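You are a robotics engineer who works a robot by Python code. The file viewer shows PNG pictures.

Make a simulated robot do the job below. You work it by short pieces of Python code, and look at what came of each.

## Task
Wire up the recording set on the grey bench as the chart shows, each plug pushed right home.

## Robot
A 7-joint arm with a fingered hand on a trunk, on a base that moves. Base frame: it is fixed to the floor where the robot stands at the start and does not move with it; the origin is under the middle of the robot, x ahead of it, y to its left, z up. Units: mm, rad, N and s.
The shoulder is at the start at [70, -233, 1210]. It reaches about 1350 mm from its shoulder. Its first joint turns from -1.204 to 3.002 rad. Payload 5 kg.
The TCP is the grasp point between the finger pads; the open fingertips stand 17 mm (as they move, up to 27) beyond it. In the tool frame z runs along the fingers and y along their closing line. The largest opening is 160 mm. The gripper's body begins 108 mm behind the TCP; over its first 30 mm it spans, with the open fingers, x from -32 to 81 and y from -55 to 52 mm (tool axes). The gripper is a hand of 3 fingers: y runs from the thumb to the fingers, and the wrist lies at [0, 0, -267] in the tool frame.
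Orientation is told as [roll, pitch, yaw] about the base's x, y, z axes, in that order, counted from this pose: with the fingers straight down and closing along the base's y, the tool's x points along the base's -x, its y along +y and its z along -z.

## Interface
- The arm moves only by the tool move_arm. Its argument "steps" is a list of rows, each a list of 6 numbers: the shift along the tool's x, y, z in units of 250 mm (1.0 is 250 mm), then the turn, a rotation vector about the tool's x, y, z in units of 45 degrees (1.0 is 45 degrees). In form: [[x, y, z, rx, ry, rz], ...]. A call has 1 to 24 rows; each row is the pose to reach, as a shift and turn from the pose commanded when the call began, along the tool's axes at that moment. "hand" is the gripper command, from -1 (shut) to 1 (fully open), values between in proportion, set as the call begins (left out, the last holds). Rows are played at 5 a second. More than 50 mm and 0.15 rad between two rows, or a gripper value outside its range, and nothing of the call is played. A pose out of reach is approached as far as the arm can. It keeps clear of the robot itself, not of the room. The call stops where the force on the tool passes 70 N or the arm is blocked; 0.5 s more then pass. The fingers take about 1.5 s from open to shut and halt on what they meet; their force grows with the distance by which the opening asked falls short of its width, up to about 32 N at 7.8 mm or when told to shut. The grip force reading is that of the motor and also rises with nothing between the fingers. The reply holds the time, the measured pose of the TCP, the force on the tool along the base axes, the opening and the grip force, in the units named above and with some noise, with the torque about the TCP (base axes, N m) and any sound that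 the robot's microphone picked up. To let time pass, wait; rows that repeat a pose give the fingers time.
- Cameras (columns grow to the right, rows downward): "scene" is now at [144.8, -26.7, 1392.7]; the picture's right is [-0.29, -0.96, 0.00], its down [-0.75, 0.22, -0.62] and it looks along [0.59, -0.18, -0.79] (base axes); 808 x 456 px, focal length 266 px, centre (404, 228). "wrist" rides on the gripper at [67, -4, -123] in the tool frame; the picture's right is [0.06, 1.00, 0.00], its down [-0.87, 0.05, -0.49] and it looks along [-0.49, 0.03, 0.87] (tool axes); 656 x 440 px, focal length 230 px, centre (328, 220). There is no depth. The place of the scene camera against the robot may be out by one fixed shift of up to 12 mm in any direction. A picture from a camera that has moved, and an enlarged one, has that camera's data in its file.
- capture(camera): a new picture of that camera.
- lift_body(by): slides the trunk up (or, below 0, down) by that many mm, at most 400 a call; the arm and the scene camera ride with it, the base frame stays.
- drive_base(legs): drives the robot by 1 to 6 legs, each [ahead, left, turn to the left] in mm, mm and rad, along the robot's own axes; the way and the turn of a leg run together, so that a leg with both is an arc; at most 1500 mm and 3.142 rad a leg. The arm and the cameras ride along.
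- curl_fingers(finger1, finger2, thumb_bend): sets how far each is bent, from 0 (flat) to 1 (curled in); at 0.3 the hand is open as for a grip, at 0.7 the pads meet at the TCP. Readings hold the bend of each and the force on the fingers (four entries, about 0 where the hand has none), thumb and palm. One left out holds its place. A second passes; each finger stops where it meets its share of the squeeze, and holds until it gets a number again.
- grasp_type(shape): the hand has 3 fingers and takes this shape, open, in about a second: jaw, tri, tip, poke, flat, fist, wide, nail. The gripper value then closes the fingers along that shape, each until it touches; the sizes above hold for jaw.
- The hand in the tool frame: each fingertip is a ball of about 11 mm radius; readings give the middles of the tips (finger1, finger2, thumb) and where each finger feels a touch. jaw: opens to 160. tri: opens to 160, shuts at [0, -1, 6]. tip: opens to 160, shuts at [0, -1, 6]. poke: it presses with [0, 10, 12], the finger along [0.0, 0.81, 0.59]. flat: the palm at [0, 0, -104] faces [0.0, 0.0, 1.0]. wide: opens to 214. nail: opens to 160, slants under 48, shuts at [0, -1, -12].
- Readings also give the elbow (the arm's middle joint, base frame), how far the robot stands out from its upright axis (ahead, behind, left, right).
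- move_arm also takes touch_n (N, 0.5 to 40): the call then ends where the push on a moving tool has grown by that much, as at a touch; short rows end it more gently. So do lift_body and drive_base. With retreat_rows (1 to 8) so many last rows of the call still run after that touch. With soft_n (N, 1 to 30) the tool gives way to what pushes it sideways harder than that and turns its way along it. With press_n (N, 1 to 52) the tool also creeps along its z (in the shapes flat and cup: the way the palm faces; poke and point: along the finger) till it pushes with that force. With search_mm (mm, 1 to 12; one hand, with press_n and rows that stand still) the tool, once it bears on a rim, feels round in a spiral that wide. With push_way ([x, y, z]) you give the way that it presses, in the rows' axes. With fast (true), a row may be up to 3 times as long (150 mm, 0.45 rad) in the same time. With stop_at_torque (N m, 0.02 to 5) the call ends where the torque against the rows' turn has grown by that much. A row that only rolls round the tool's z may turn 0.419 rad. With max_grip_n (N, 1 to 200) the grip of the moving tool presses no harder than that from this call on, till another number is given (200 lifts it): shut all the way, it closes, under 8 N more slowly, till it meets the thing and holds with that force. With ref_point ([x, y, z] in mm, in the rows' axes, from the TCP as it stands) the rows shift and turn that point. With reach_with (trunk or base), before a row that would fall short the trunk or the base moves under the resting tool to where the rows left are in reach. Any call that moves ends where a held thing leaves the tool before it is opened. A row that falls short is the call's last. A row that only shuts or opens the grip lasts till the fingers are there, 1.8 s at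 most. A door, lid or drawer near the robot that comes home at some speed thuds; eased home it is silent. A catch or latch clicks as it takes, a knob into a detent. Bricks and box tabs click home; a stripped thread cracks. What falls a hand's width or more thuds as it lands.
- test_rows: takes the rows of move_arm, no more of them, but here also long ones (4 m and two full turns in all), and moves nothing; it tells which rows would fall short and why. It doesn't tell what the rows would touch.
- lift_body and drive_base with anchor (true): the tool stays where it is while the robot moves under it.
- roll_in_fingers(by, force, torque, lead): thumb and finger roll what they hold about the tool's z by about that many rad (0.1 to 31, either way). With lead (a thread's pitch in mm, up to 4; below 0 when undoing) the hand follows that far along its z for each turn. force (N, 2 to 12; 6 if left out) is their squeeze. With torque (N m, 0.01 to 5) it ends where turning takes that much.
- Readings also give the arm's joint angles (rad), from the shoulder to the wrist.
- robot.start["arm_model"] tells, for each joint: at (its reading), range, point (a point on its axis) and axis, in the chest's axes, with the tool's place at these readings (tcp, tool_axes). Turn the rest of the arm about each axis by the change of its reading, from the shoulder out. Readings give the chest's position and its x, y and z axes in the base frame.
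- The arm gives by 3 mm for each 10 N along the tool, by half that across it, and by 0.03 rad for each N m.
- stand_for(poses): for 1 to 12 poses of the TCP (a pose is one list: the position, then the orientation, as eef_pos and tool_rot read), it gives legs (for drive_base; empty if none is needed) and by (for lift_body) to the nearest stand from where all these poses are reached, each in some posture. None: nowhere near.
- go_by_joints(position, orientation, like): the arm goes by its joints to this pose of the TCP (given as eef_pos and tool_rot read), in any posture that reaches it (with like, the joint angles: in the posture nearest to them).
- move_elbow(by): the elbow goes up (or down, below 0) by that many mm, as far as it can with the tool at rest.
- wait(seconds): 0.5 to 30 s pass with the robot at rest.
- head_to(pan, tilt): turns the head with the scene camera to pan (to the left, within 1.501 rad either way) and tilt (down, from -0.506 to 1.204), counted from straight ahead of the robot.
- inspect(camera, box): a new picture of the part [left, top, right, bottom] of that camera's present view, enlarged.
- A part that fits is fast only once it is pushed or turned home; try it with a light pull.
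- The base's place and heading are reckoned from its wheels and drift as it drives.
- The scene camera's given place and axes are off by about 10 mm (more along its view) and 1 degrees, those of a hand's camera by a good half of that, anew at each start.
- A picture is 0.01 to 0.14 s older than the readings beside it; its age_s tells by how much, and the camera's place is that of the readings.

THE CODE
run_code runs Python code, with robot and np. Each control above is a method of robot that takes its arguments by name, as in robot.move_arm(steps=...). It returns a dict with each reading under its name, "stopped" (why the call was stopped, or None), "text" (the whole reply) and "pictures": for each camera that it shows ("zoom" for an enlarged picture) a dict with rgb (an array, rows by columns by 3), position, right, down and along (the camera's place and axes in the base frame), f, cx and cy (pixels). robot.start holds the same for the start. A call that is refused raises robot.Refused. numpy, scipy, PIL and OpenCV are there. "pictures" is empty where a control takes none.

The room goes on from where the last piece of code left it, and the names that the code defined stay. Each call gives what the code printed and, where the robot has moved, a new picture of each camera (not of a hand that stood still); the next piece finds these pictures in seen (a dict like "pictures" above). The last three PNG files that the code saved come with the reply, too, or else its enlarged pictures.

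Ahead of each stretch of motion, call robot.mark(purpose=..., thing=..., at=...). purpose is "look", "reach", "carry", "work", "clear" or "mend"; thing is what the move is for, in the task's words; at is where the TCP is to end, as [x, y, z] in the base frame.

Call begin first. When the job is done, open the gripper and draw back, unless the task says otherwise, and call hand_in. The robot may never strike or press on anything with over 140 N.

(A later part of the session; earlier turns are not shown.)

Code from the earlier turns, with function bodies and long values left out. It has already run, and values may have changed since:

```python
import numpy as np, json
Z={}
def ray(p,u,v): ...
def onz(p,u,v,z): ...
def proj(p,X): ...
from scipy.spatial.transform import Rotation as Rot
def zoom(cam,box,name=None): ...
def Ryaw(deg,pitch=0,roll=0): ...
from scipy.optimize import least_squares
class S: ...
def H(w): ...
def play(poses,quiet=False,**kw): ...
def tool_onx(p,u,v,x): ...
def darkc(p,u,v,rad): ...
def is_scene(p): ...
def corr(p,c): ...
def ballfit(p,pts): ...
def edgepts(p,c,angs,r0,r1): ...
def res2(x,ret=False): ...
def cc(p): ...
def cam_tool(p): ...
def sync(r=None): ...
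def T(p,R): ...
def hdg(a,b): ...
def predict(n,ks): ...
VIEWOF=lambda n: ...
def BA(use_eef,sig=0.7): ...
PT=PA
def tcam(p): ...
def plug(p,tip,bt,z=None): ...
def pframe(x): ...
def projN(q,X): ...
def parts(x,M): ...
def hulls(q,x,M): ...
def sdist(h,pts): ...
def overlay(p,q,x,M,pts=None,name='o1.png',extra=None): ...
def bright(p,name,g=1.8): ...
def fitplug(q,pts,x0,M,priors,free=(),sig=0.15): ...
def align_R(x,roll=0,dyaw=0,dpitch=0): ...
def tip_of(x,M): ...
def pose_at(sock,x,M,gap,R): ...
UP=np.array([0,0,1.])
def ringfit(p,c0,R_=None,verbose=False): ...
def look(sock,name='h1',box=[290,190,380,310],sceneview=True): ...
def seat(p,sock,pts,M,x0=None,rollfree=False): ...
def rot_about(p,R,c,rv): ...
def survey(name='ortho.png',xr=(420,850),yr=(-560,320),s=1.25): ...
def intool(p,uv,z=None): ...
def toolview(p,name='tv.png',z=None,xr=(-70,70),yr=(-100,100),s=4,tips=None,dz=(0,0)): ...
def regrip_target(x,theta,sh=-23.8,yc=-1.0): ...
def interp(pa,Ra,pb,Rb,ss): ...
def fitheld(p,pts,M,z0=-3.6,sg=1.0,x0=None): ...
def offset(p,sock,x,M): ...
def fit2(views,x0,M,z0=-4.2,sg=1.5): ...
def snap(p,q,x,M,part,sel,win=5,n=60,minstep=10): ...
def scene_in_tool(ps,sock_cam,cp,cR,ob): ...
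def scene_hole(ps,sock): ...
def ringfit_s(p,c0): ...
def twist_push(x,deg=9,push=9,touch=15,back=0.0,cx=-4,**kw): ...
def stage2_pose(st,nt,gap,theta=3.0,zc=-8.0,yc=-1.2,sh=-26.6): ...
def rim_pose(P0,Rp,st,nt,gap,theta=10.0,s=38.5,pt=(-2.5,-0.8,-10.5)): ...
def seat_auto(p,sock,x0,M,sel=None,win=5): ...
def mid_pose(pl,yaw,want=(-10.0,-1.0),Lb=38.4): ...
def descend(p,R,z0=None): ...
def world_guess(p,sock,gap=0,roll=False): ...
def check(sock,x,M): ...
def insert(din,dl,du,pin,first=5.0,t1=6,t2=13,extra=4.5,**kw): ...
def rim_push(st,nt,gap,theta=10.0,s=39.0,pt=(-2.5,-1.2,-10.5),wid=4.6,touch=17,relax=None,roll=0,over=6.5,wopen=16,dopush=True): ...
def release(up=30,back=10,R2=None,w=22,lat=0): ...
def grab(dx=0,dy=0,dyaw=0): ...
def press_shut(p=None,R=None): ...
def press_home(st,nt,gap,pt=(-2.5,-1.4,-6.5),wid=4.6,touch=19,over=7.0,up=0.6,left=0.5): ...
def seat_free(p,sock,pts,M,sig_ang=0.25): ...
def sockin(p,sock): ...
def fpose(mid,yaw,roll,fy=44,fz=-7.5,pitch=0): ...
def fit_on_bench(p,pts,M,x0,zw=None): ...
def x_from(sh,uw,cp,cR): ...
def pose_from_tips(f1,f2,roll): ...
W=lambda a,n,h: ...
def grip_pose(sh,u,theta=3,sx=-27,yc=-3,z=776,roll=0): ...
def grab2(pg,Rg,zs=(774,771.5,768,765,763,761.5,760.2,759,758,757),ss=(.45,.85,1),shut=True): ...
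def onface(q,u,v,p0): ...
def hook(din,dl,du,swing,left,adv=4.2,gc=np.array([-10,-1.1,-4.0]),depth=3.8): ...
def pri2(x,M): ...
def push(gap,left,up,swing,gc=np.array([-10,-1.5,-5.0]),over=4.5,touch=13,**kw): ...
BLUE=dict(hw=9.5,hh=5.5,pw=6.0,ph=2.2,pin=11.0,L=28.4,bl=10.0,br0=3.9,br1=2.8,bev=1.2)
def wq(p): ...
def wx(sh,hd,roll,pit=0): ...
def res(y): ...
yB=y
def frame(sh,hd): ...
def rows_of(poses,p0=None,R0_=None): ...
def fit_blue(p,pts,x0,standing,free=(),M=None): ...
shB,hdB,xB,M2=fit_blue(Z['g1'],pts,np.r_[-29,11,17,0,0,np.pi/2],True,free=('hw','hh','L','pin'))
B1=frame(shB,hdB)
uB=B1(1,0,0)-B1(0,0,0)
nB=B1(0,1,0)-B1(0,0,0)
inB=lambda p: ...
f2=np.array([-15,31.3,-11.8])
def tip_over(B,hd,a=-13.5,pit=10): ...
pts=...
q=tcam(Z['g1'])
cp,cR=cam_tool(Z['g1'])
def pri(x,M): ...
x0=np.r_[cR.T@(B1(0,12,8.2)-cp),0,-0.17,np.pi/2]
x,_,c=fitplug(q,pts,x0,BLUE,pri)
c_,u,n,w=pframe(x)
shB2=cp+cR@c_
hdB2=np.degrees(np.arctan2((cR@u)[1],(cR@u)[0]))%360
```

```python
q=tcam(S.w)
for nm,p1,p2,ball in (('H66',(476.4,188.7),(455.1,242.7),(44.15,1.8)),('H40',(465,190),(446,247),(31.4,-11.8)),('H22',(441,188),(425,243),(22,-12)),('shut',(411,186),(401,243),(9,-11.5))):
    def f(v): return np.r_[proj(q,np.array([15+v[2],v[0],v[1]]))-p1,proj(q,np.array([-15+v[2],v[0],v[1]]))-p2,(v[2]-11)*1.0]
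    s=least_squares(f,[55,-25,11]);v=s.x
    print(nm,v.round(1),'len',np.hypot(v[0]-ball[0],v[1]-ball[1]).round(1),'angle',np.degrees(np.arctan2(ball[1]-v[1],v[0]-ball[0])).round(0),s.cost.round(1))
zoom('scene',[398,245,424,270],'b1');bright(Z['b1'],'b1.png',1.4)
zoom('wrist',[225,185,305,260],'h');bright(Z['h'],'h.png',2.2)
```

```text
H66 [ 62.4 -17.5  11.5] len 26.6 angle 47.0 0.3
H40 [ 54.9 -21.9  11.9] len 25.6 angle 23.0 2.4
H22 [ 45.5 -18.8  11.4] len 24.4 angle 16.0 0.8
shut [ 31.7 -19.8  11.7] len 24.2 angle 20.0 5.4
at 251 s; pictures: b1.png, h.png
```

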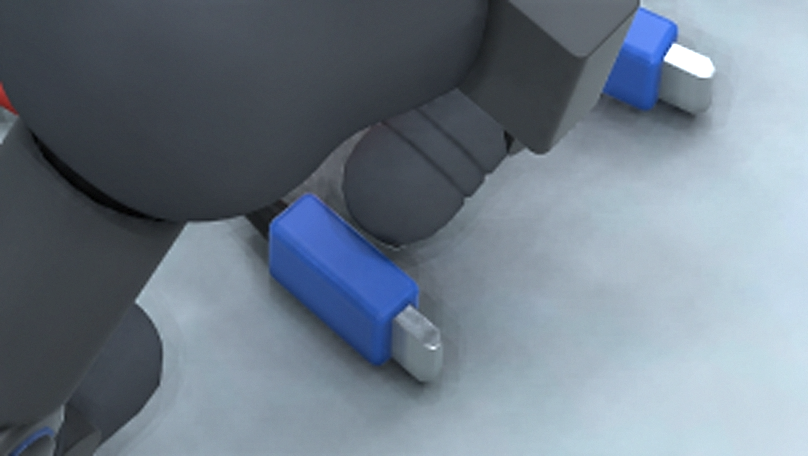

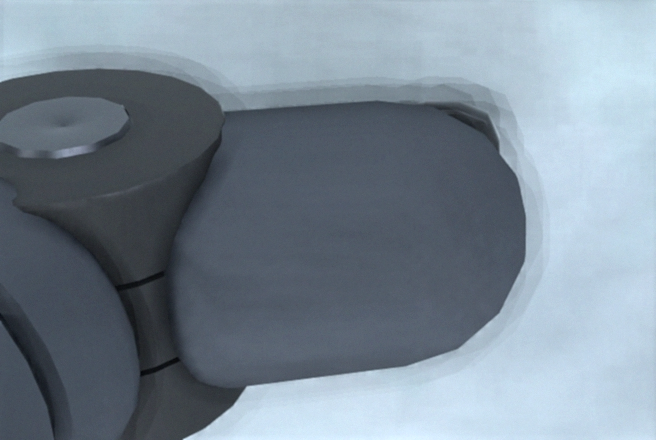

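```python
for c in (11,12,13,14):
    out=[]
    for nm,p1,ball in (('H66',(222,206),(-45.2,-0.5)),('H40',(221,206),(-31.9,-13.3)),('H22',(238,208),(-23.2,-13.3)),('shut',(255,210),(-15.5,-13))):
        o,d=ray(q,*p1);P=o+d*(c-o[0])/d[0]
        out.append((nm,P[1:].round(1).tolist(),round(np.hypot(P[1]-ball[0],P[2]-ball[1]),1),round(np.degrees(np.arctan2(ball[1]-P[2],ball[0]-P[1])))))
    print(c,out)
```

```text
11 [('H66', [-56.9, -16.7], np.float64(19.9), 54), ('H40', [-57.3, -16.7], np.float64(25.6), 8), ('H22', [-48.8, -18.0], np.float64(26.0), 10), ('shut', [-40.4, -19.2], np.float64(25.7), 14)]
12 [('H66', [-55.9, -18.6], np.float64(21.1), 59), ('H40', [-56.4, -18.7], np.float64(25.1), 12), ('H22', [-48.0, -19.9], np.float64(25.7), 15), ('shut', [-39.8, -21.1], np.float64(25.6), 18)]
13 [('H66', [-55.0, -20.5], np.float64(22.3), 64), ('H40', [-55.5, -20.6], np.float64(24.7), 17), ('H22', [-47.3, -21.8], np.float64(25.5), 19), ('shut', [-39.2, -23.0], np.float64(25.7), 23)]
14 [('H66', [-54.1, -22.5], np.float64(23.7), 68), ('H40', [-54.5, -22.5], np.float64(24.4), 22), ('H22', [-46.5, -23.7], np.float64(25.5), 24), ('shut', [-38.6, -24.8], np.float64(25.9), 27)]
at 251 s; pictures: none, as the robot has not moved
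```

```python
B1=frame(shB2,hdB2);shB=shB2;uB=B1(1,0,0)-B1(0,0,0);nB=B1(0,1,0)-B1(0,0,0)
th=np.array([0,-45.2,-0.5]);Rt=Ryaw(hdB2,0,5)
print('thumb/finger heights',(Rt@th)[2],(Rt@np.array([0,44,2]))[2])
pt,Rc=T(B1(-14,8.8,34)-Rt@th,Rt)
robot.mark(purpose='mend',thing='blue lead plug, laid flat to match the slot',at=[float(v) for v in pt])
ip=interp(S.p,S.R,pt,Rc,(.05,.25,.55,.85,1))
zz=[782,792,798,799,pt[2]]
rows=[(np.r_[p_[:2],z_],R_) for (p_,R_),z_ in zip(interp(S.p,S.R,pt,Rc,(0.0,.12,.5,.85,1)),zz)]
rows=[(w[0],R_) for w,(_,R_) in zip(rows,interp(S.p,S.R,pt,Rc,(.15,.4,.7,.9,1)))]
r=play(rows[:2],quiet=True);r=play(rows[2:],hand=H(66))
print(sync())
cp,cR=cam_tool(S.w);print('tips',[inB(cp+cR@np.array(t)) for t in S.last['fingertips']])
zoom('wrist',[210,160,330,280],'g1');bright(Z['g1'],'g1.png',1.6)
zoom('scene',[390,235,440,275],'g1s');bright(Z['g1s'],'g1s.png',1.3)
```

```text
thumb/finger heights -3.4413422231482773 1.8424632847134688
stopped: None
t=253.4; eef_pos=[517.8, -188.5, 797.8]; tool_rot=[0.085, 0.006, -2.657]; wrist_force=[0.1, 0.4, 0.1]; ft_torque=[-0.01, 0.0, 0.03]; width=63.4; gripper_force=0.1; finger forces=[0.0, 0.0, 0.1, 0.0, 0.0, 0.0]; fingertips=[[15.0, 43.5, 0.2], [-14.6, 43.4, 1.0], [0.0, -45.5, 1.7]]; joint angles=[1.96, 0.6, -2.213, 2.398, -1.14, -0.11, -1.943]; elbow=[524.4, -525.3, 1369.0]
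cmd [ 519.  -188.4  798.8] [ 5.1400e+00  1.0000e-01 -1.5219e+02] meas-cmd [-1.2 -0.1 -1. ] [ 0.35 -0.09 -0.04]
EXTRA ["joints allow a turn about the tool's z of: [4.887, -1.047]"]
(array([ 516.9, -188.8,  797.1]), array([   4.82,    0.29, -152.38]))
tips [array([-27.3, -78.8,  40.6]), array([  2.3, -78.7,  39.6]), array([-12.6,   9.8,  31.5])]
at 253 s; pictures: scene, wrist, g1.png, g1s.png
```

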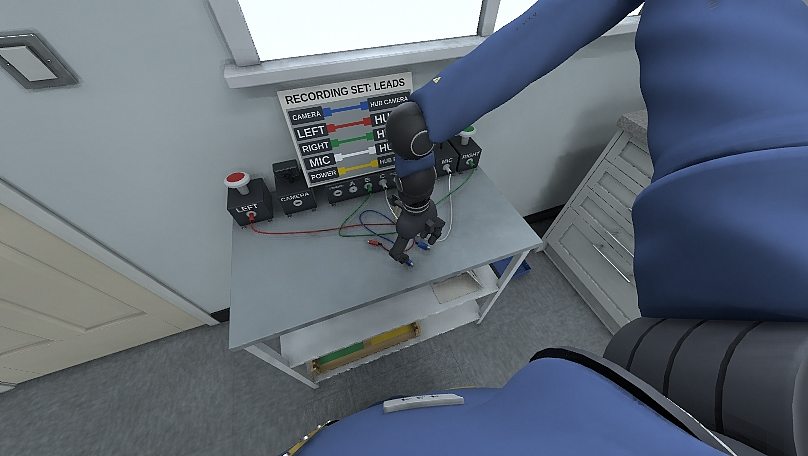

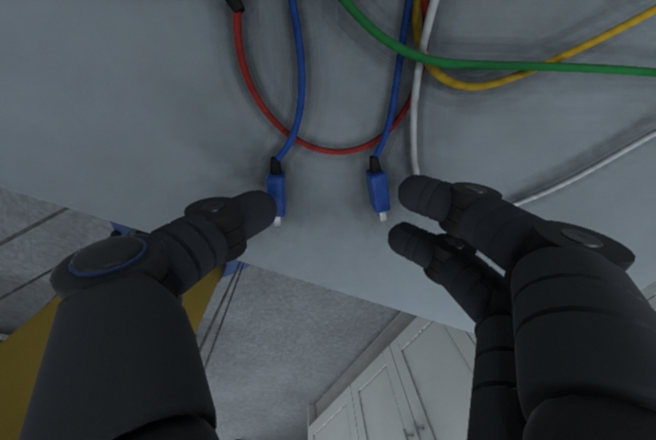

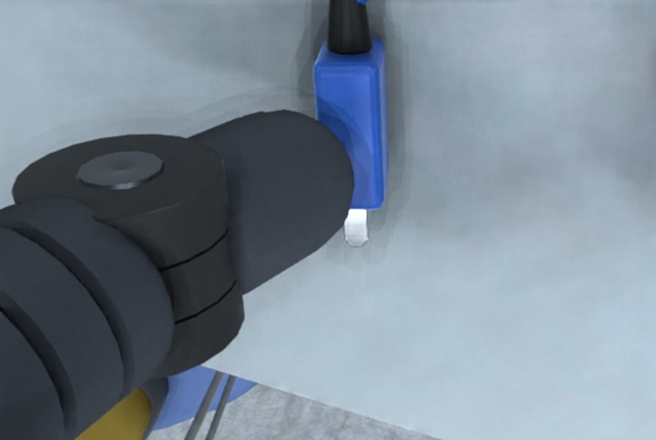

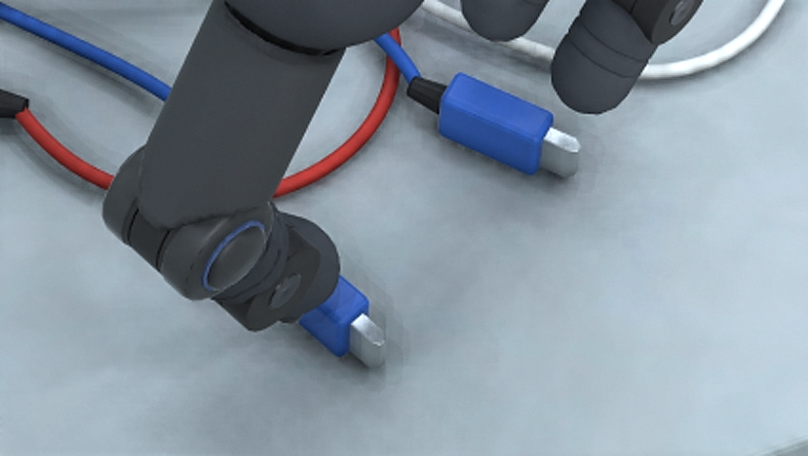

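```python
pts=dict(body=[(314,70),(317,110),(324,44),(380,42),(385,60),(387,120),(388,175),(383,203),(372,209),(356,209)],pin=[(346,218),(346,238),(357,247),(368,240),(368,218)],boot=[(329,10),(328,35),(367,15),(370,38)])
cp,cR=cam_tool(Z['g1']);x0=np.r_[cR.T@(B1(0,0,8.2)-cp),0,0,np.pi/2]
shC,hdC,xC,_=fit_blue(Z['g1'],pts,x0,True)
print('in old frame',inB(shC),inB(frame(shC,hdC)(-14,0,8)))
Bc=frame(shC,hdC);mid=inB(Bc(-14,0,8))
th=np.array(S.last['fingertips'][2]);now=inB(cp+cR@th);print('thumb',now)
ds=mid[1]+8.8-now[1];print('side shift',ds)
Pc=S.p+nB*ds+uB*(-14-now[0]);Rp=S.R.copy()
robot.mark(purpose='work',thing='blue lead plug, laid flat to match the slot',at=[float(v) for v in Pc+nB*26-UP*15])
r=play([(Pc-UP*d,Rp) for d in (1.5,3,4,4.8,5.6,6.4,7.2,8)],touch_n=1.5)
sync();cp,cR=cam_tool(S.w);print('tips',[inB(cp+cR@np.array(t)) for t in S.last['fingertips']])
zoom('wrist',[210,160,330,280],'g1');bright(Z['g1'],'g1.png',1.6)
zoom('scene',[390,235,440,275],'g1s');bright(Z['g1s'],'g1s.png',1.3)
```

```text
shoulder [ 487.5 -162.9  767.1] hdg 207.8 cost 11.9 tool [-14.2 -39.   26.7] [-0.2 -0.6 84.6] {}
in old frame [1.5 1.3 7.1] [-12.5   1.2   8. ]
thumb [-12.6   9.8  31.5]
side shift 0.1999999999999993
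stopped: stopped in row 8: the force on the tool changed by as much as was asked; the commanded pose now lies on the row's line, as far along as the tool got
t=255.6; eef_pos=[519.8, -186.3, 791.3]; tool_rot=[0.085, 0.006, -2.657]; wrist_force=[0.4, 0.0, 2.5]; ft_torque=[0.02, 0.03, 0.02]; width=65.5; gripper_force=0.0; finger forces=[0.0, 0.0, 0.0, 0.0, 1.9, 0.1]; fingertips=[[15.0, 43.5, 0.2], [-14.6, 43.4, 1.0], [-0.2, -44.8, 0.9]]; joint angles=[1.95, 0.597, -2.218, 2.389, -1.134, -0.12, -1.948]; elbow=[526.7, -527.3, 1364.8]
cmd [ 519.8 -186.3  791.3] [   4.87    0.34 -152.23] meas-cmd [0. 0. 0.] [0. 0. 0.]
EXTRA ['touch: [-, -, [0.8, -42.2, 11.4]]', "joints allow a turn about the tool's z of: [4.887, -1.047]", "stopped in row 8: the force on the tool changed by as much as was asked; the commanded pose now lies on the row's line, as far along as the tool got"]
tips [array([-28.8, -78. ,  34.8]), array([  0.8, -77.9,  33.9]), array([-13.9,  10. ,  26.5])]
at 256 s; pictures: scene, wrist, o1.png, g1.png, g1s.png
```

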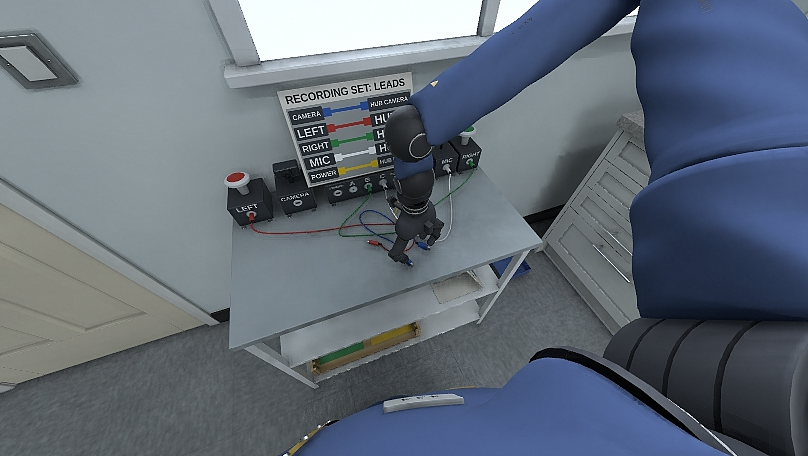

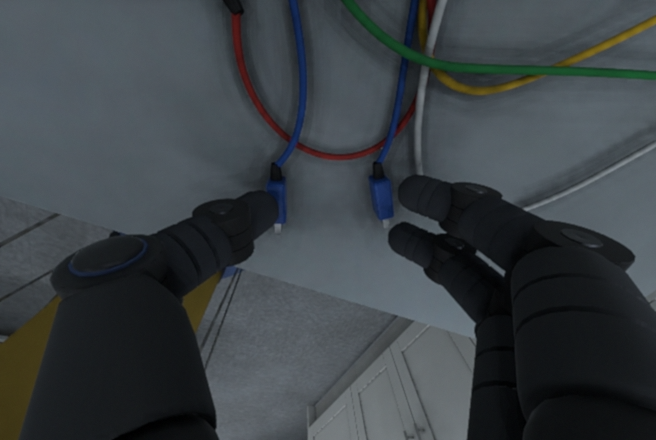

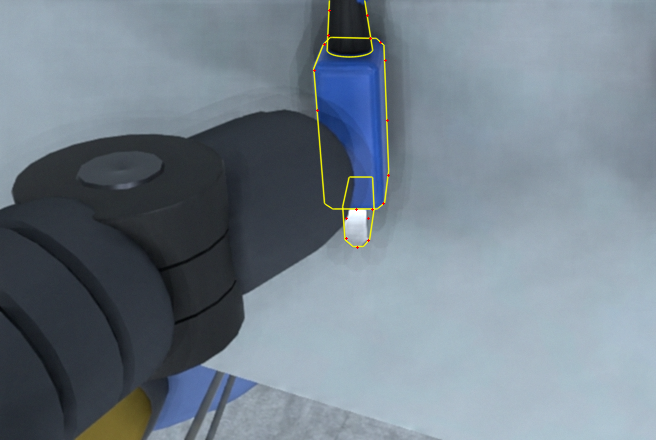

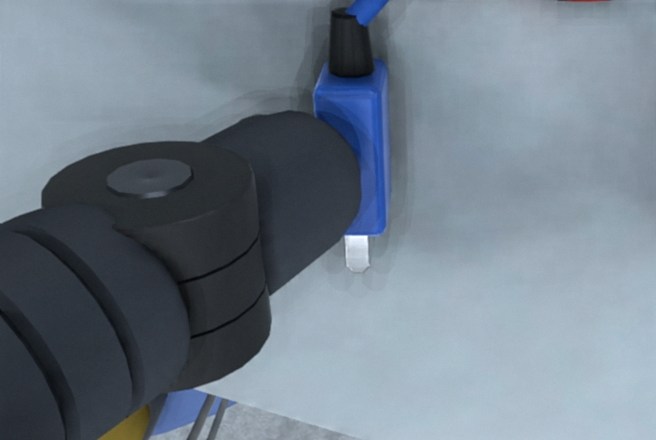

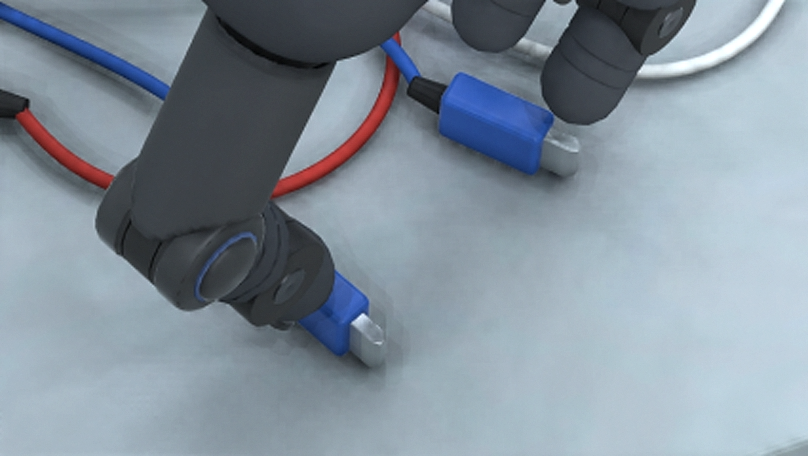

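```python
def roll_flat(nB,uB,arc=((1.5,0.0),(3.2,0.2),(6,1.1),(8.5,2.7),(10.5,4.7),(12.5,6.8),(16,8.6),(21,9.2),(25,9.2)),roll=5.0):
    th=np.array(S.last['fingertips'][2]);Rp=S.R.copy();c0=S.p+Rp@th;rows=[]
    for l,d in arc:
        Rk=Rot.from_rotvec(uB*np.radians(roll*min(1,l/12))).as_matrix()@Rp
        rows.append((c0+nB*l-UP*d-Rk@th,Rk))
    assert roll==0 or (rows[-1][1]@np.array([0,1,0]))[2]>(Rp@np.array([0,1,0]))[2]
    return play(rows,touch_n=8)
r=roll_flat(nB,uB)
sync();cp,cR=cam_tool(S.w);print('tips',[inB(cp+cR@np.array(t)) for t in S.last['fingertips']])
zoom('wrist',[230,140,370,280],'g1');bright(Z['g1'],'g1.png',1.6)
zoom('scene',[385,235,435,275],'g1s');bright(Z['g1s'],'g1s.png',1.3)
```

```text
stopped: None
t=257.9; eef_pos=[506.1, -164.4, 786.3]; tool_rot=[0.175, 0.003, -2.658]; wrist_force=[-1.0, -0.2, -0.4]; ft_torque=[-0.04, 0.0, -0.02]; width=65.4; gripper_force=0.0; finger forces=[0.0, 0.0, 0.1, 0.1, 0.0, 0.0]; fingertips=[[15.0, 43.5, 0.2], [-14.6, 43.4, 1.0], [-0.2, -44.8, 0.9]]; joint angles=[1.929, 0.461, -2.208, 2.41, -1.194, -0.161, -1.785]; elbow=[560.3, -455.8, 1369.4]
cmd [ 507.9 -163.7  786. ] [   9.87    0.35 -152.2 ] meas-cmd [-1.8 -0.7  0.3] [-0.22  0.08 -0.09]
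EXTRA ["joints allow a turn about the tool's z of: [4.712, -1.222]"]
tips [array([-30.4, -53.6,  31.1]), array([ -0.8, -53.5,  30.2]), array([-15.4,  33.3,  14.8])]
at 258 s; pictures: scene, wrist, g1.png, g1s.png
```

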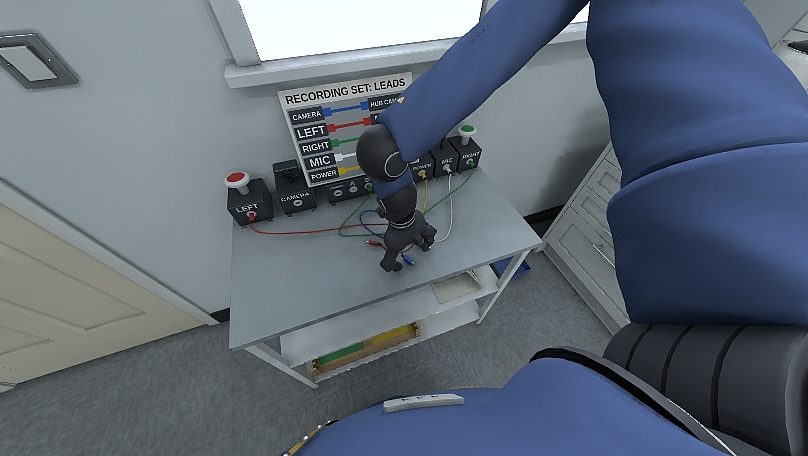

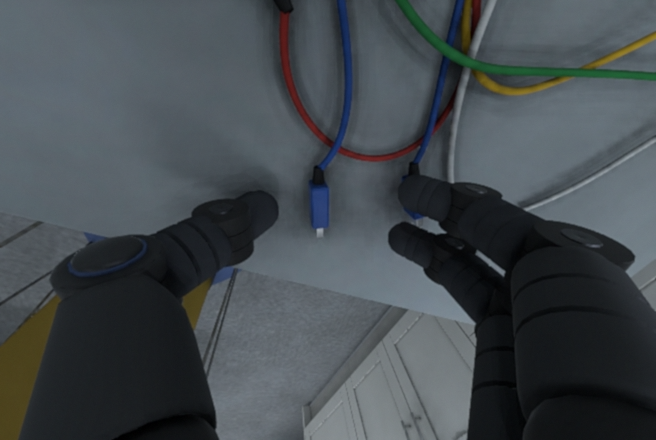

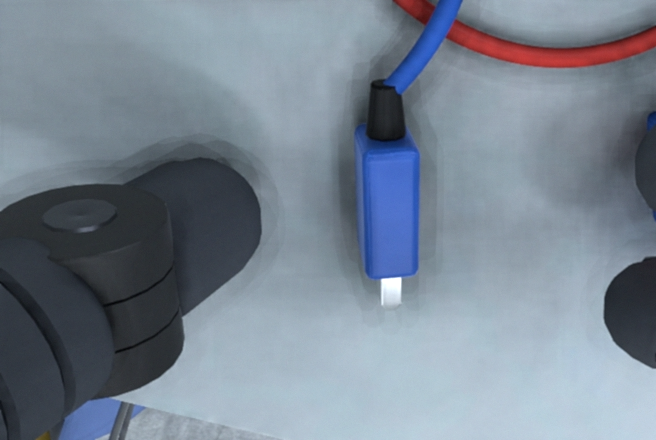

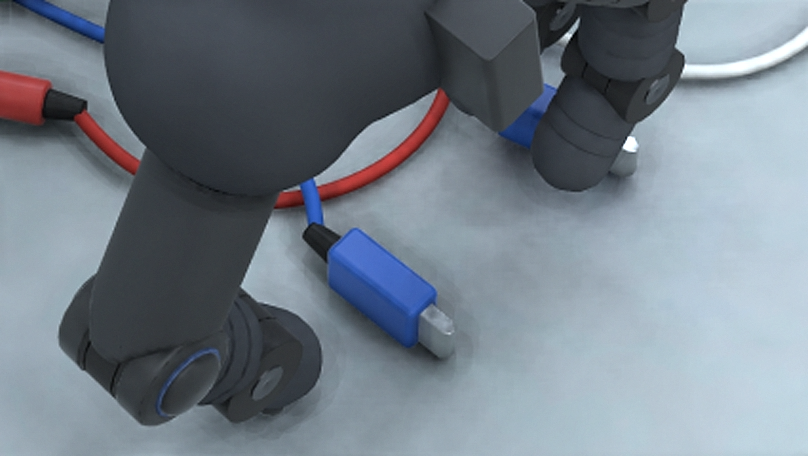

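```python
pts=dict(body=[(356,132),(358,180),(360,240),(365,270),(374,278),(410,277),(418,268),(420,210),(420,155),(414,136),(362,125)],pin=[(381,285),(381,302),(391,309),(401,302),(401,285)],boot=[(370,88),(368,115),(402,100),(405,125),(382,80)])
cp,cR=cam_tool(Z['g1']);x0=np.r_[cR.T@(B1(0,0,8.2)-cp),0,0,np.pi/2]
shD,hdD,xD,_=fit_blue(Z['g1'],pts,x0,True)
print('in old frame',inB(shD),inB(frame(shD,hdD)(-14,0,8)),'before',mid)
zoom('wrist',[300,140,350,200],'h');bright(Z['h'],'h.png',1.8)
sc=cc(robot.capture(camera='scene')['pictures']['scene']);c=proj(sc,PT['hubCAM']);zoom('scene',[c[0]-8,c[1]-5,c[0]+8,c[1]+5],'b2');bright(Z['b2'],'b2.png',1.4)
```

```text
shoulder [ 492.  -166.1  766.7] hdg 210.7 cost 15.0 tool [-14.5  -9.8  15.3] [-2.9  1.3 82.3] {}
in old frame [-1.  -3.7  6.7] [-15.  -3.   8.] before [-12.5   1.2   8. ]
at 258 s; pictures: o1.png, h.png, b2.png
```

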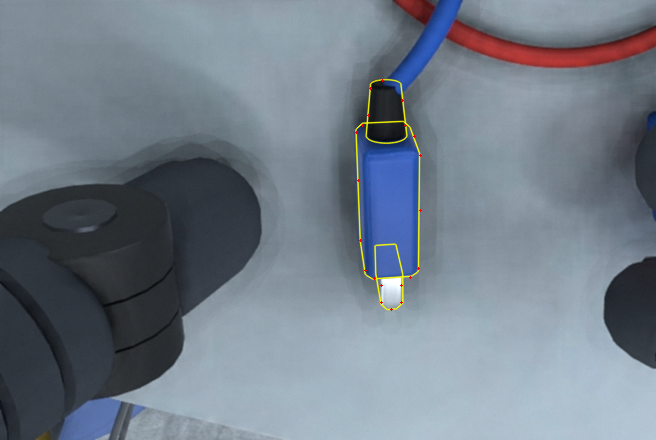

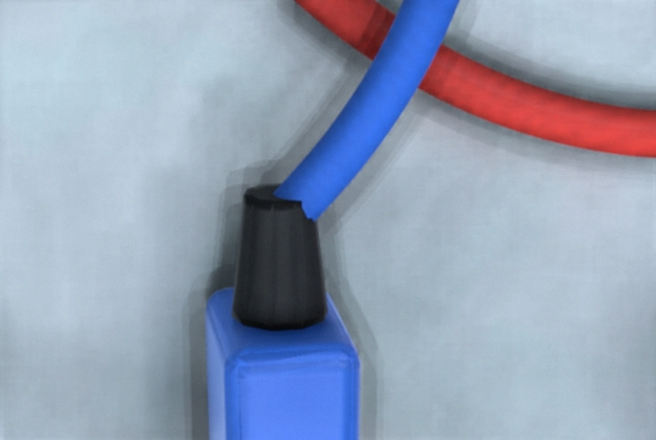

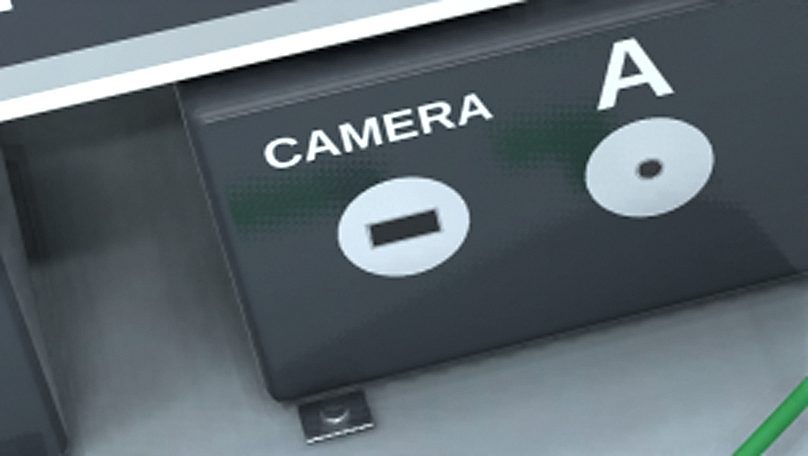

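```python
B1=frame(shD,hdD);shB=shD;uB=B1(1,0,0)-B1(0,0,0);nB=B1(0,1,0)-B1(0,0,0)
f2=np.array([-15,20.0,-11.8]);tj=np.array([0,-46,-21.8]);tb=np.array([0,-21.7,-13.3])
def pf(a,s,h,roll,hd,B=None,pit=0):
    R=Ryaw(hd,0,roll)
    if pit: R=Rot.from_rotvec(np.radians(pit)*-nB).as_matrix()@R
    return (B or B1)(a,s,h)-R@f2,R
cp,cR=cam_tool(S.w);print('f2 if narrowed now',inB(cp+cR@f2),'thumb',inB(cp+cR@tb))
robot.mark(purpose='mend',thing='blue lead plug, moved clear so it can be rolled flat',at=[float(v) for v in pf(-10,9,30,17,hdD)[0]])
rowsA=[pf(-5,-22.5,39,9,hdD-1.5),pf(-9,-21,33,8,hdD),pf(-12,-20.5,24,7,hdD,pit=2),pf(-13,-20,18,6,hdD,pit=4)]
for w in rowsA: print(inB(w[0]+w[1]@tb),inB(w[0]+w[1]@tj))
r=play([T(*w) for w in rowsA],hand=H(19),quiet=True);print(r['stopped'],r['fingertips'],r['wrist_force'])
rowsB=[pf(-13,s_,16.5,5,hdD,pit=4) for s_ in (-16.5,-12,-7,-2,2,3.5)]+[pf(-12,3,22,9,hdD,pit=2),pf(-10,5.5,29,15,hdD),pf(-9,8.5,31,17.5,hdD)]
for w in rowsB: print(inB(w[0]+w[1]@tb),inB(w[0]+w[1]@tj))
r=play([T(*w) for w in rowsB],touch_n=4)
sync();cp,cR=cam_tool(S.w);print('tips',[inB(cp+cR@np.array(t)) for t in S.last['fingertips']])
zoom('wrist',[290,165,390,275],'g1');bright(Z['g1'],'g1.png',1.6)
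zoom('scene',[380,235,430,275],'g1s');bright(Z['g1s'],'g1s.png',1.3)
```

```text
f2 if narrowed now [  1.9 -24.5  38.7] thumb [-15.3  16.   32.9]
[-21.1  18.5  34. ] [-21.7  43.8  38.6]
[-24.   20.5  28.7] [-24.   45.7  33.7]
[-27.1  21.1  20.9] [-26.9  46.2  26.4]
[-28.2  21.6  16.2] [-27.8  46.7  22.1]
None [[15.5, 19.9, -12.0], [-14.6, 20.5, -12.6], [-0.2, -24.1, -12.4]] [0.4, -1.1, 0.4]
[-28.1  25.2  15.4] [-27.7  50.1  21.7]
[-28.1  29.7  15.4] [-27.7  54.6  21.7]
[-28.1  34.7  15.4] [-27.7  59.6  21.7]
[-28.1  39.7  15.4] [-27.7  64.6  21.7]
[-28.1  43.7  15.4] [-27.7  68.6  21.7]
[-28.1  45.2  15.4] [-27.7  70.1  21.7]
[-27.2  44.4  17.5] [-27.   69.8  22.1]
[-25.   46.2  19.7] [-25.   71.8  21.6]
[-24.   48.7  19.9] [-24.   74.5  20.7]
stopped: None
t=261.6; eef_pos=[500.7, -131.6, 775.7]; tool_rot=[0.306, 0.007, -2.605]; wrist_force=[-0.3, -0.5, 0.7]; ft_torque=[0.02, -0.04, -0.01]; width=18.7; gripper_force=0.1; finger forces=[0.0, 0.0, 0.1, 0.0, 0.1, 0.0]; fingertips=[[14.6, 19.9, -10.8], [-14.0, 19.9, -11.1], [-0.5, -21.5, -13.3]]; joint angles=[1.904, 0.257, -2.201, 2.407, -1.278, -0.187, -1.627]; elbow=[600.8, -344.2, 1365.0]
cmd [ 500.2 -131.3  776.1] [  17.28    0.22 -149.12] meas-cmd [ 0.5 -0.3 -0.4] [-0.12 -0.29 -0.14]
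EXTRA ["joints allow a turn about the tool's z of: [4.538, -1.222]"]
tips [array([-39. ,   9.7,  30.5]), array([-10.4,   9.8,  30.7]), array([-23.9,  50. ,  20.4])]
at 262 s; pictures: scene, wrist, g1.png, g1s.png
```

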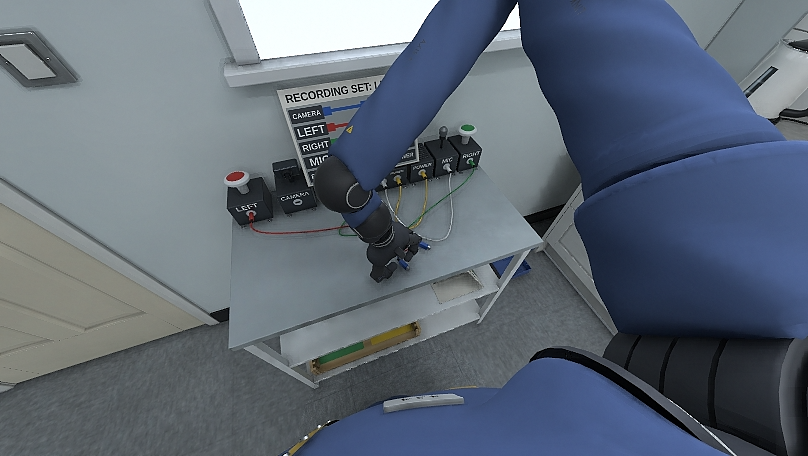

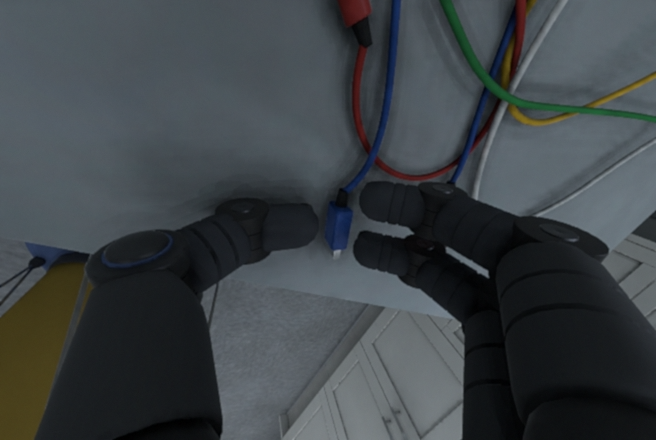

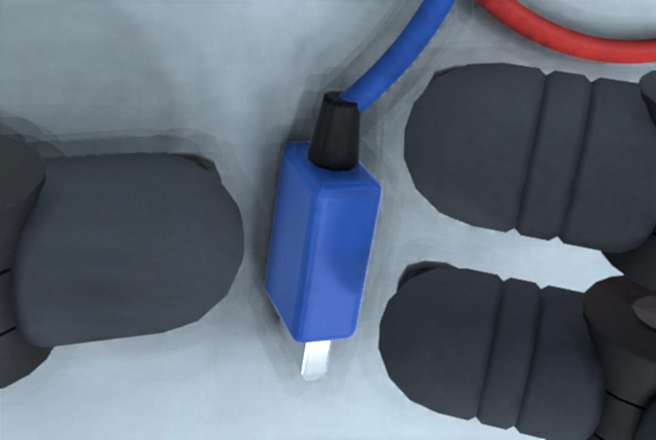

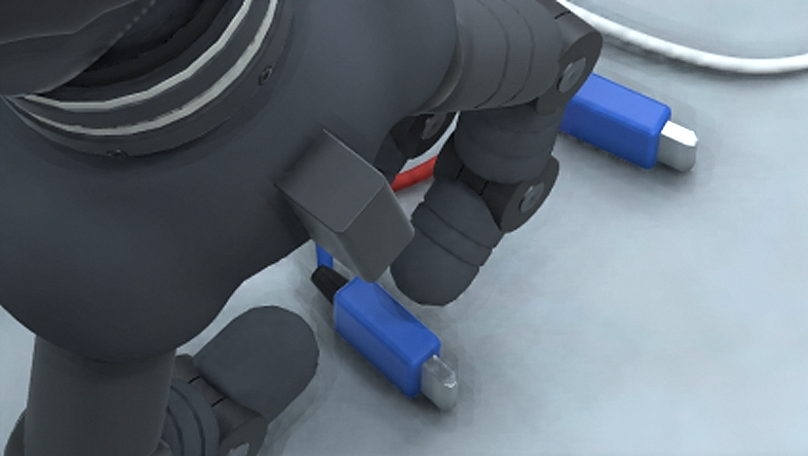

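```python
pts=dict(body=[(286,148),(277,205),(267,270),(268,293),(280,318),(296,339),(320,341),(347,338),(355,328),(367,262),(380,195),(376,180),(362,165),(296,142)],pin=[(304,350),(302,372),(313,381),(326,375),(330,350)],boot=[(324,98),(316,125),(309,152),(358,115),(359,148),(337,93)])
cp,cR=cam_tool(Z['g1']);x0=np.r_[cR.T@(B1(0,20,8.2)-cp),0,0,np.pi/2-0.3]
shE,hdE,xE,_=fit_blue(Z['g1'],pts,x0,True)
print('in old frame',inB(shE),inB(frame(shE,hdE)(-14,0,8)))
# the same from the scene camera
ptsS=dict(body=[(334,296),(333,325),(339,337),(372,367),(405,396),(416,394),(440,352),(437,338),(405,307),(370,280),(350,280)],pin=[(423,393),(443,408),(454,404),(457,380),(451,369),(436,355)],boot=[(311,276),(321,266),(337,272),(322,293)])
def scene_fit(p,ptsS,sh0,hd0,roll=90):
    hz=BLUE['hw']*abs(np.sin(np.radians(roll)))+BLUE['hh']*abs(np.cos(np.radians(roll)))
    f=lambda y:np.concatenate([sdist(hulls(wq(p),wx([y[0],y[1],760+hz],y[2],roll),BLUE)[k],P) for k,P in ptsS.items()])
    y0=np.r_[sh0[:2],hd0];s=least_squares(lambda d:f(y0+d-100),np.full(3,100.),diff_step=1e-3,loss='soft_l1');y=y0+s.x-100
    overlay(p,wq(p),wx([y[0],y[1],760+hz],y[2],roll),BLUE,ptsS,name='o2.png');print(y.round(1),round(s.cost,1));return y
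yS=scene_fit(Z['g1s'],ptsS,shE,hdE)
```

```text
shoulder [ 479.8 -147.7  767.5] hdg 206.8 cost 25.4 tool [-25.6   1.3   7.3] [ 3.4 -2.2 73. ] {}
in old frame [ 1.1 22.   7.5] [-12.9  21.1   8. ]
[ 480.  -147.8  207.1] 8.1
at 262 s; pictures: o1.png, o2.png
```

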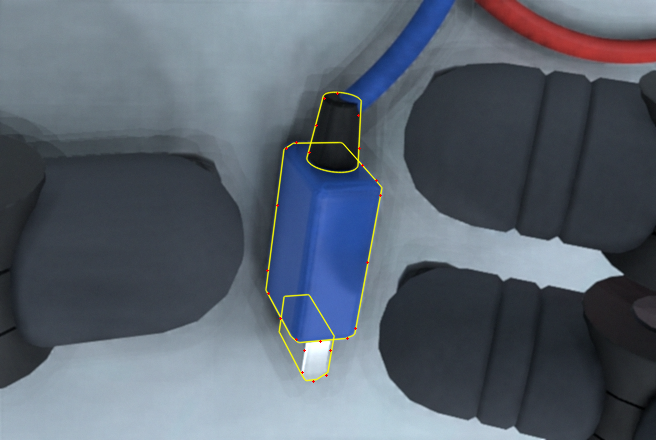

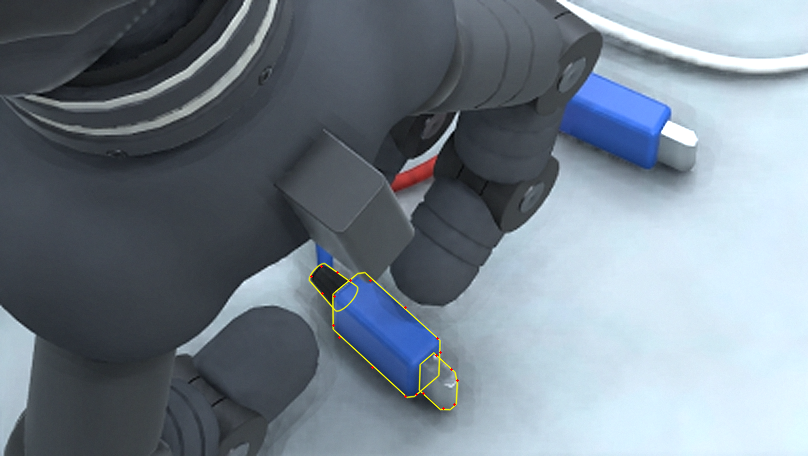

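```python
B1=frame(np.array([479.9,-147.7]),207.0);shB=np.array([479.9,-147.7,768]);hdE=207.0;uB=B1(1,0,0)-B1(0,0,0);nB=B1(0,1,0)-B1(0,0,0)
f2=np.array([-14.6,20.0,-11.5])
robot.mark(purpose='work',thing='blue lead plug, rolled flat to match the slot',at=[float(v) for v in pf(-10,-30,11.5,1,hdE)[0]])
rows=[pf(-10.8,-11.0,29.6,18,hdE+1.8)]+[pf(-10.3,-10.7,h_,18.5,hdE) for h_ in (28.3,27.3,26.5,25.8,25.1,24.4,23.7)]
r=play([T(*w) for w in rows],touch_n=1.5)
sync();cp,cR=cam_tool(S.w);print('tips',[inB(cp+cR@np.array(t)) for t in S.last['fingertips']],S.dp)
zoom('wrist',[290,165,390,275],'g1');bright(Z['g1'],'g1.png',1.6)
zoom('scene',[385,240,425,275],'g1s');bright(Z['g1s'],'g1s.png',1.3)
```

```text
stopped: stopped in row 8: the force on the tool changed by as much as was asked; the commanded pose now lies on the row's line, as far along as the tool got
t=263.9; eef_pos=[500.3, -132.2, 769.1]; tool_rot=[0.322, -0.005, -2.668]; wrist_force=[0.1, 0.7, 0.3]; ft_torque=[0.06, 0.0, -0.02]; width=18.4; gripper_force=0.1; finger forces=[0.1, 0.2, 0.1, 0.0, 0.7, 0.0]; fingertips=[[14.6, 19.9, -10.8], [-14.0, 19.9, -11.1], [0.1, -21.2, -13.0]]; joint angles=[1.895, 0.232, -2.213, 2.384, -1.281, -0.161, -1.566]; elbow=[601.4, -332.8, 1360.7]
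cmd [ 500.3 -132.2  769.1] [  18.45   -0.29 -152.87] meas-cmd [0. 0. 0.] [0. 0. 0.]
EXTRA ['touch: [-, -, [0.4, -48.4, -6.9]]', "joints allow a turn about the tool's z of: [4.538, -1.396]", "stopped in row 8: the force on the tool changed by as much as was asked; the commanded pose now lies on the row's line, as far along as the tool got"]
tips [array([-39.3, -10.9,  24. ]), array([-10.7, -10.9,  24.5]), array([-24.7,  28.7,  13.1])] [0.50967461 0.36762074 1.53139791]
at 264 s; pictures: scene, wrist, g1.png, g1s.png
```

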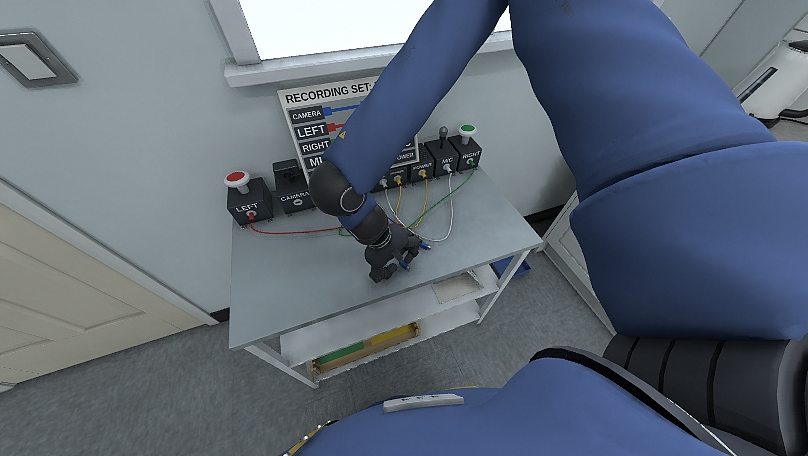

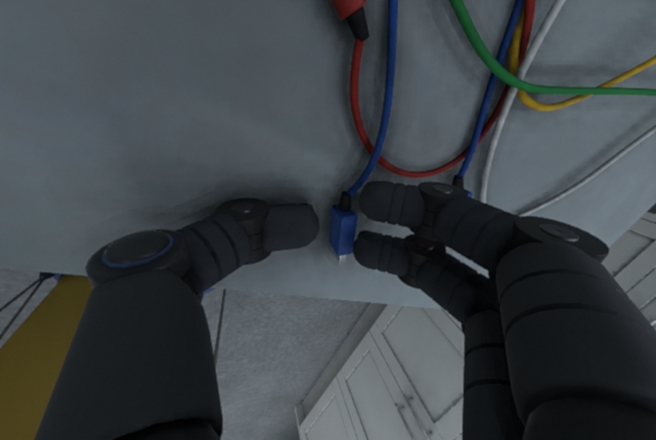

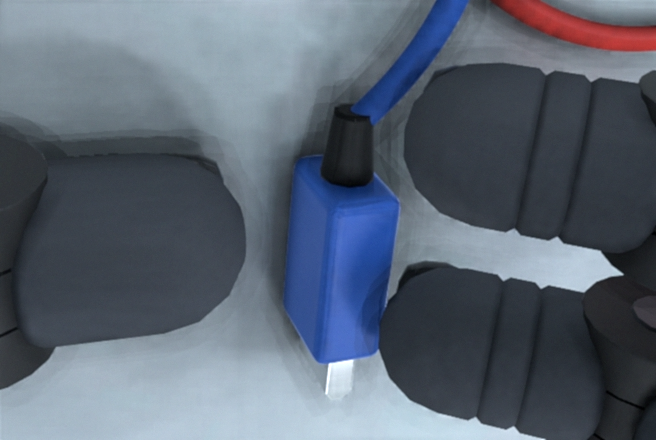

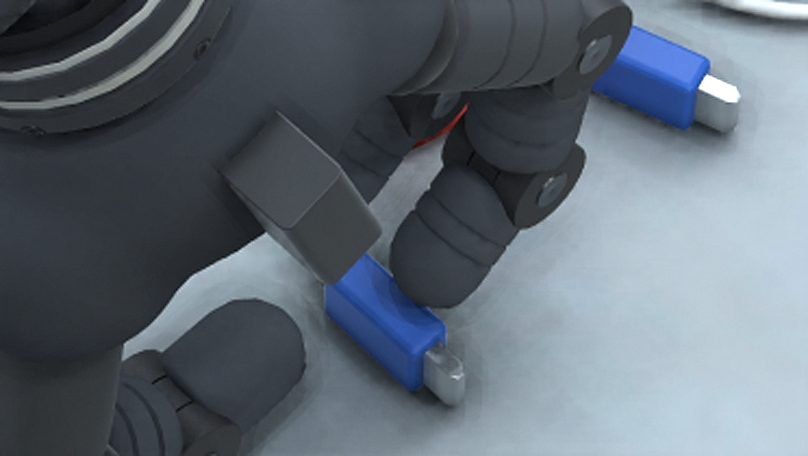

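```python
pts=dict(body=[(296,162),(290,225),(285,285),(285,310),(298,336),(315,360),(335,361),(368,356),(377,348),(390,270),(399,210),(396,195),(378,175),(306,156)],pin=[(327,368),(326,390),(338,401),(351,393),(353,368)],boot=[(335,110),(327,140),(322,168),(371,128),(374,160),(348,104)])
cp,cR=cam_tool(Z['g1']);x0=np.r_[cR.T@(B1(0,0,8.2)-cp),0,0,np.pi/2-0.3]
shF,hdF,xF,_=fit_blue(Z['g1'],pts,x0,True)
print('in old frame',inB(shF),inB(frame(shF,hdF)(-10,0,8)))
c_,u_,n_,w_=pframe(xF);e=np.array(S.last['fingertips'][1])-c_
print('finger2 in plug axes: along, height, side',e@u_,e@n_,e@w_)
```

```text
shoulder [ 480.2 -147.6  768.1] hdg 206.4 cost 29.2 tool [-24.3   4.3   1.1] [ 0.6 -0.6 71.9] {}
in old frame [-0.3 -0.   8.1] [-10.3  -0.1   8. ]
finger2 in plug axes: along, height, side -10.329574424989952 16.495523990405996 -10.920316883709384
at 264 s; pictures: o1.png
```

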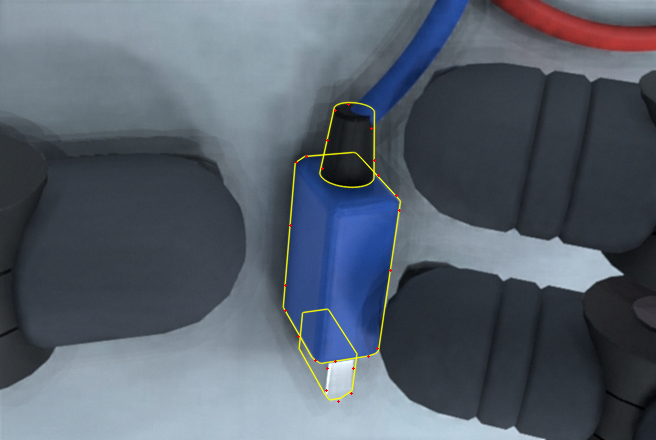

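```python
def arc_rows(lst,a=-10.5,face=-5.45):
    return [T(*pf(a,face-t_,h_,ro,hdE)) for t_,h_,ro in lst]
lst=[(4.9,25.2,17.6),(4.6,24.3,17.0),(6.0,24.2,17.0),(7.7,24.1,16.9),(10.5,23.2,16.2),(13.3,21.7,14.3),(16.0,20.0,12.0),(18.1,18.3,9.6)]
f2=np.array([-14.4,19.9,-11.2])
r=play(arc_rows(lst),touch_n=8)
sync();cp,cR=cam_tool(S.w);print('tips',[inB(cp+cR@np.array(t)) for t in S.last['fingertips']],S.dp)
zoom('wrist',[290,165,390,275],'g1');bright(Z['g1'],'g1.png',1.6)
zoom('scene',[385,240,425,275],'g1s');bright(Z['g1s'],'g1s.png',1.3)
```

```text
stopped: None
t=266.0; eef_pos=[504.1, -141.8, 765.9]; tool_rot=[0.172, 0.003, -2.672]; wrist_force=[0.1, -0.2, -0.3]; ft_torque=[-0.01, -0.02, 0.02]; width=19.2; gripper_force=0.1; finger forces=[0.0, 0.0, 0.0, 0.0, 0.0, 0.0]; fingertips=[[14.6, 19.9, -10.8], [-14.0, 19.9, -11.1], [-0.9, -22.2, -13.0]]; joint angles=[1.89, 0.403, -2.203, 2.384, -1.185, -0.175, -1.737]; elbow=[583.1, -425.4, 1352.6]
cmd [ 505.2 -141.2  765.5] [ 9.4800e+00  1.4000e-01 -1.5298e+02] meas-cmd [-1.1 -0.6  0.4] [-0.32 -0.2  -0.12]
EXTRA ["joints allow a turn about the tool's z of: [4.712, -1.222]"]
tips [array([-39.5, -23.6,  18.4]), array([-10.9, -23.5,  18.7]), array([-24.2,  18.3,  13.3])] [0.44029001 0.35388748 1.1548524 ]
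at 266 s; pictures: scene, wrist, g1.png, g1s.png
```

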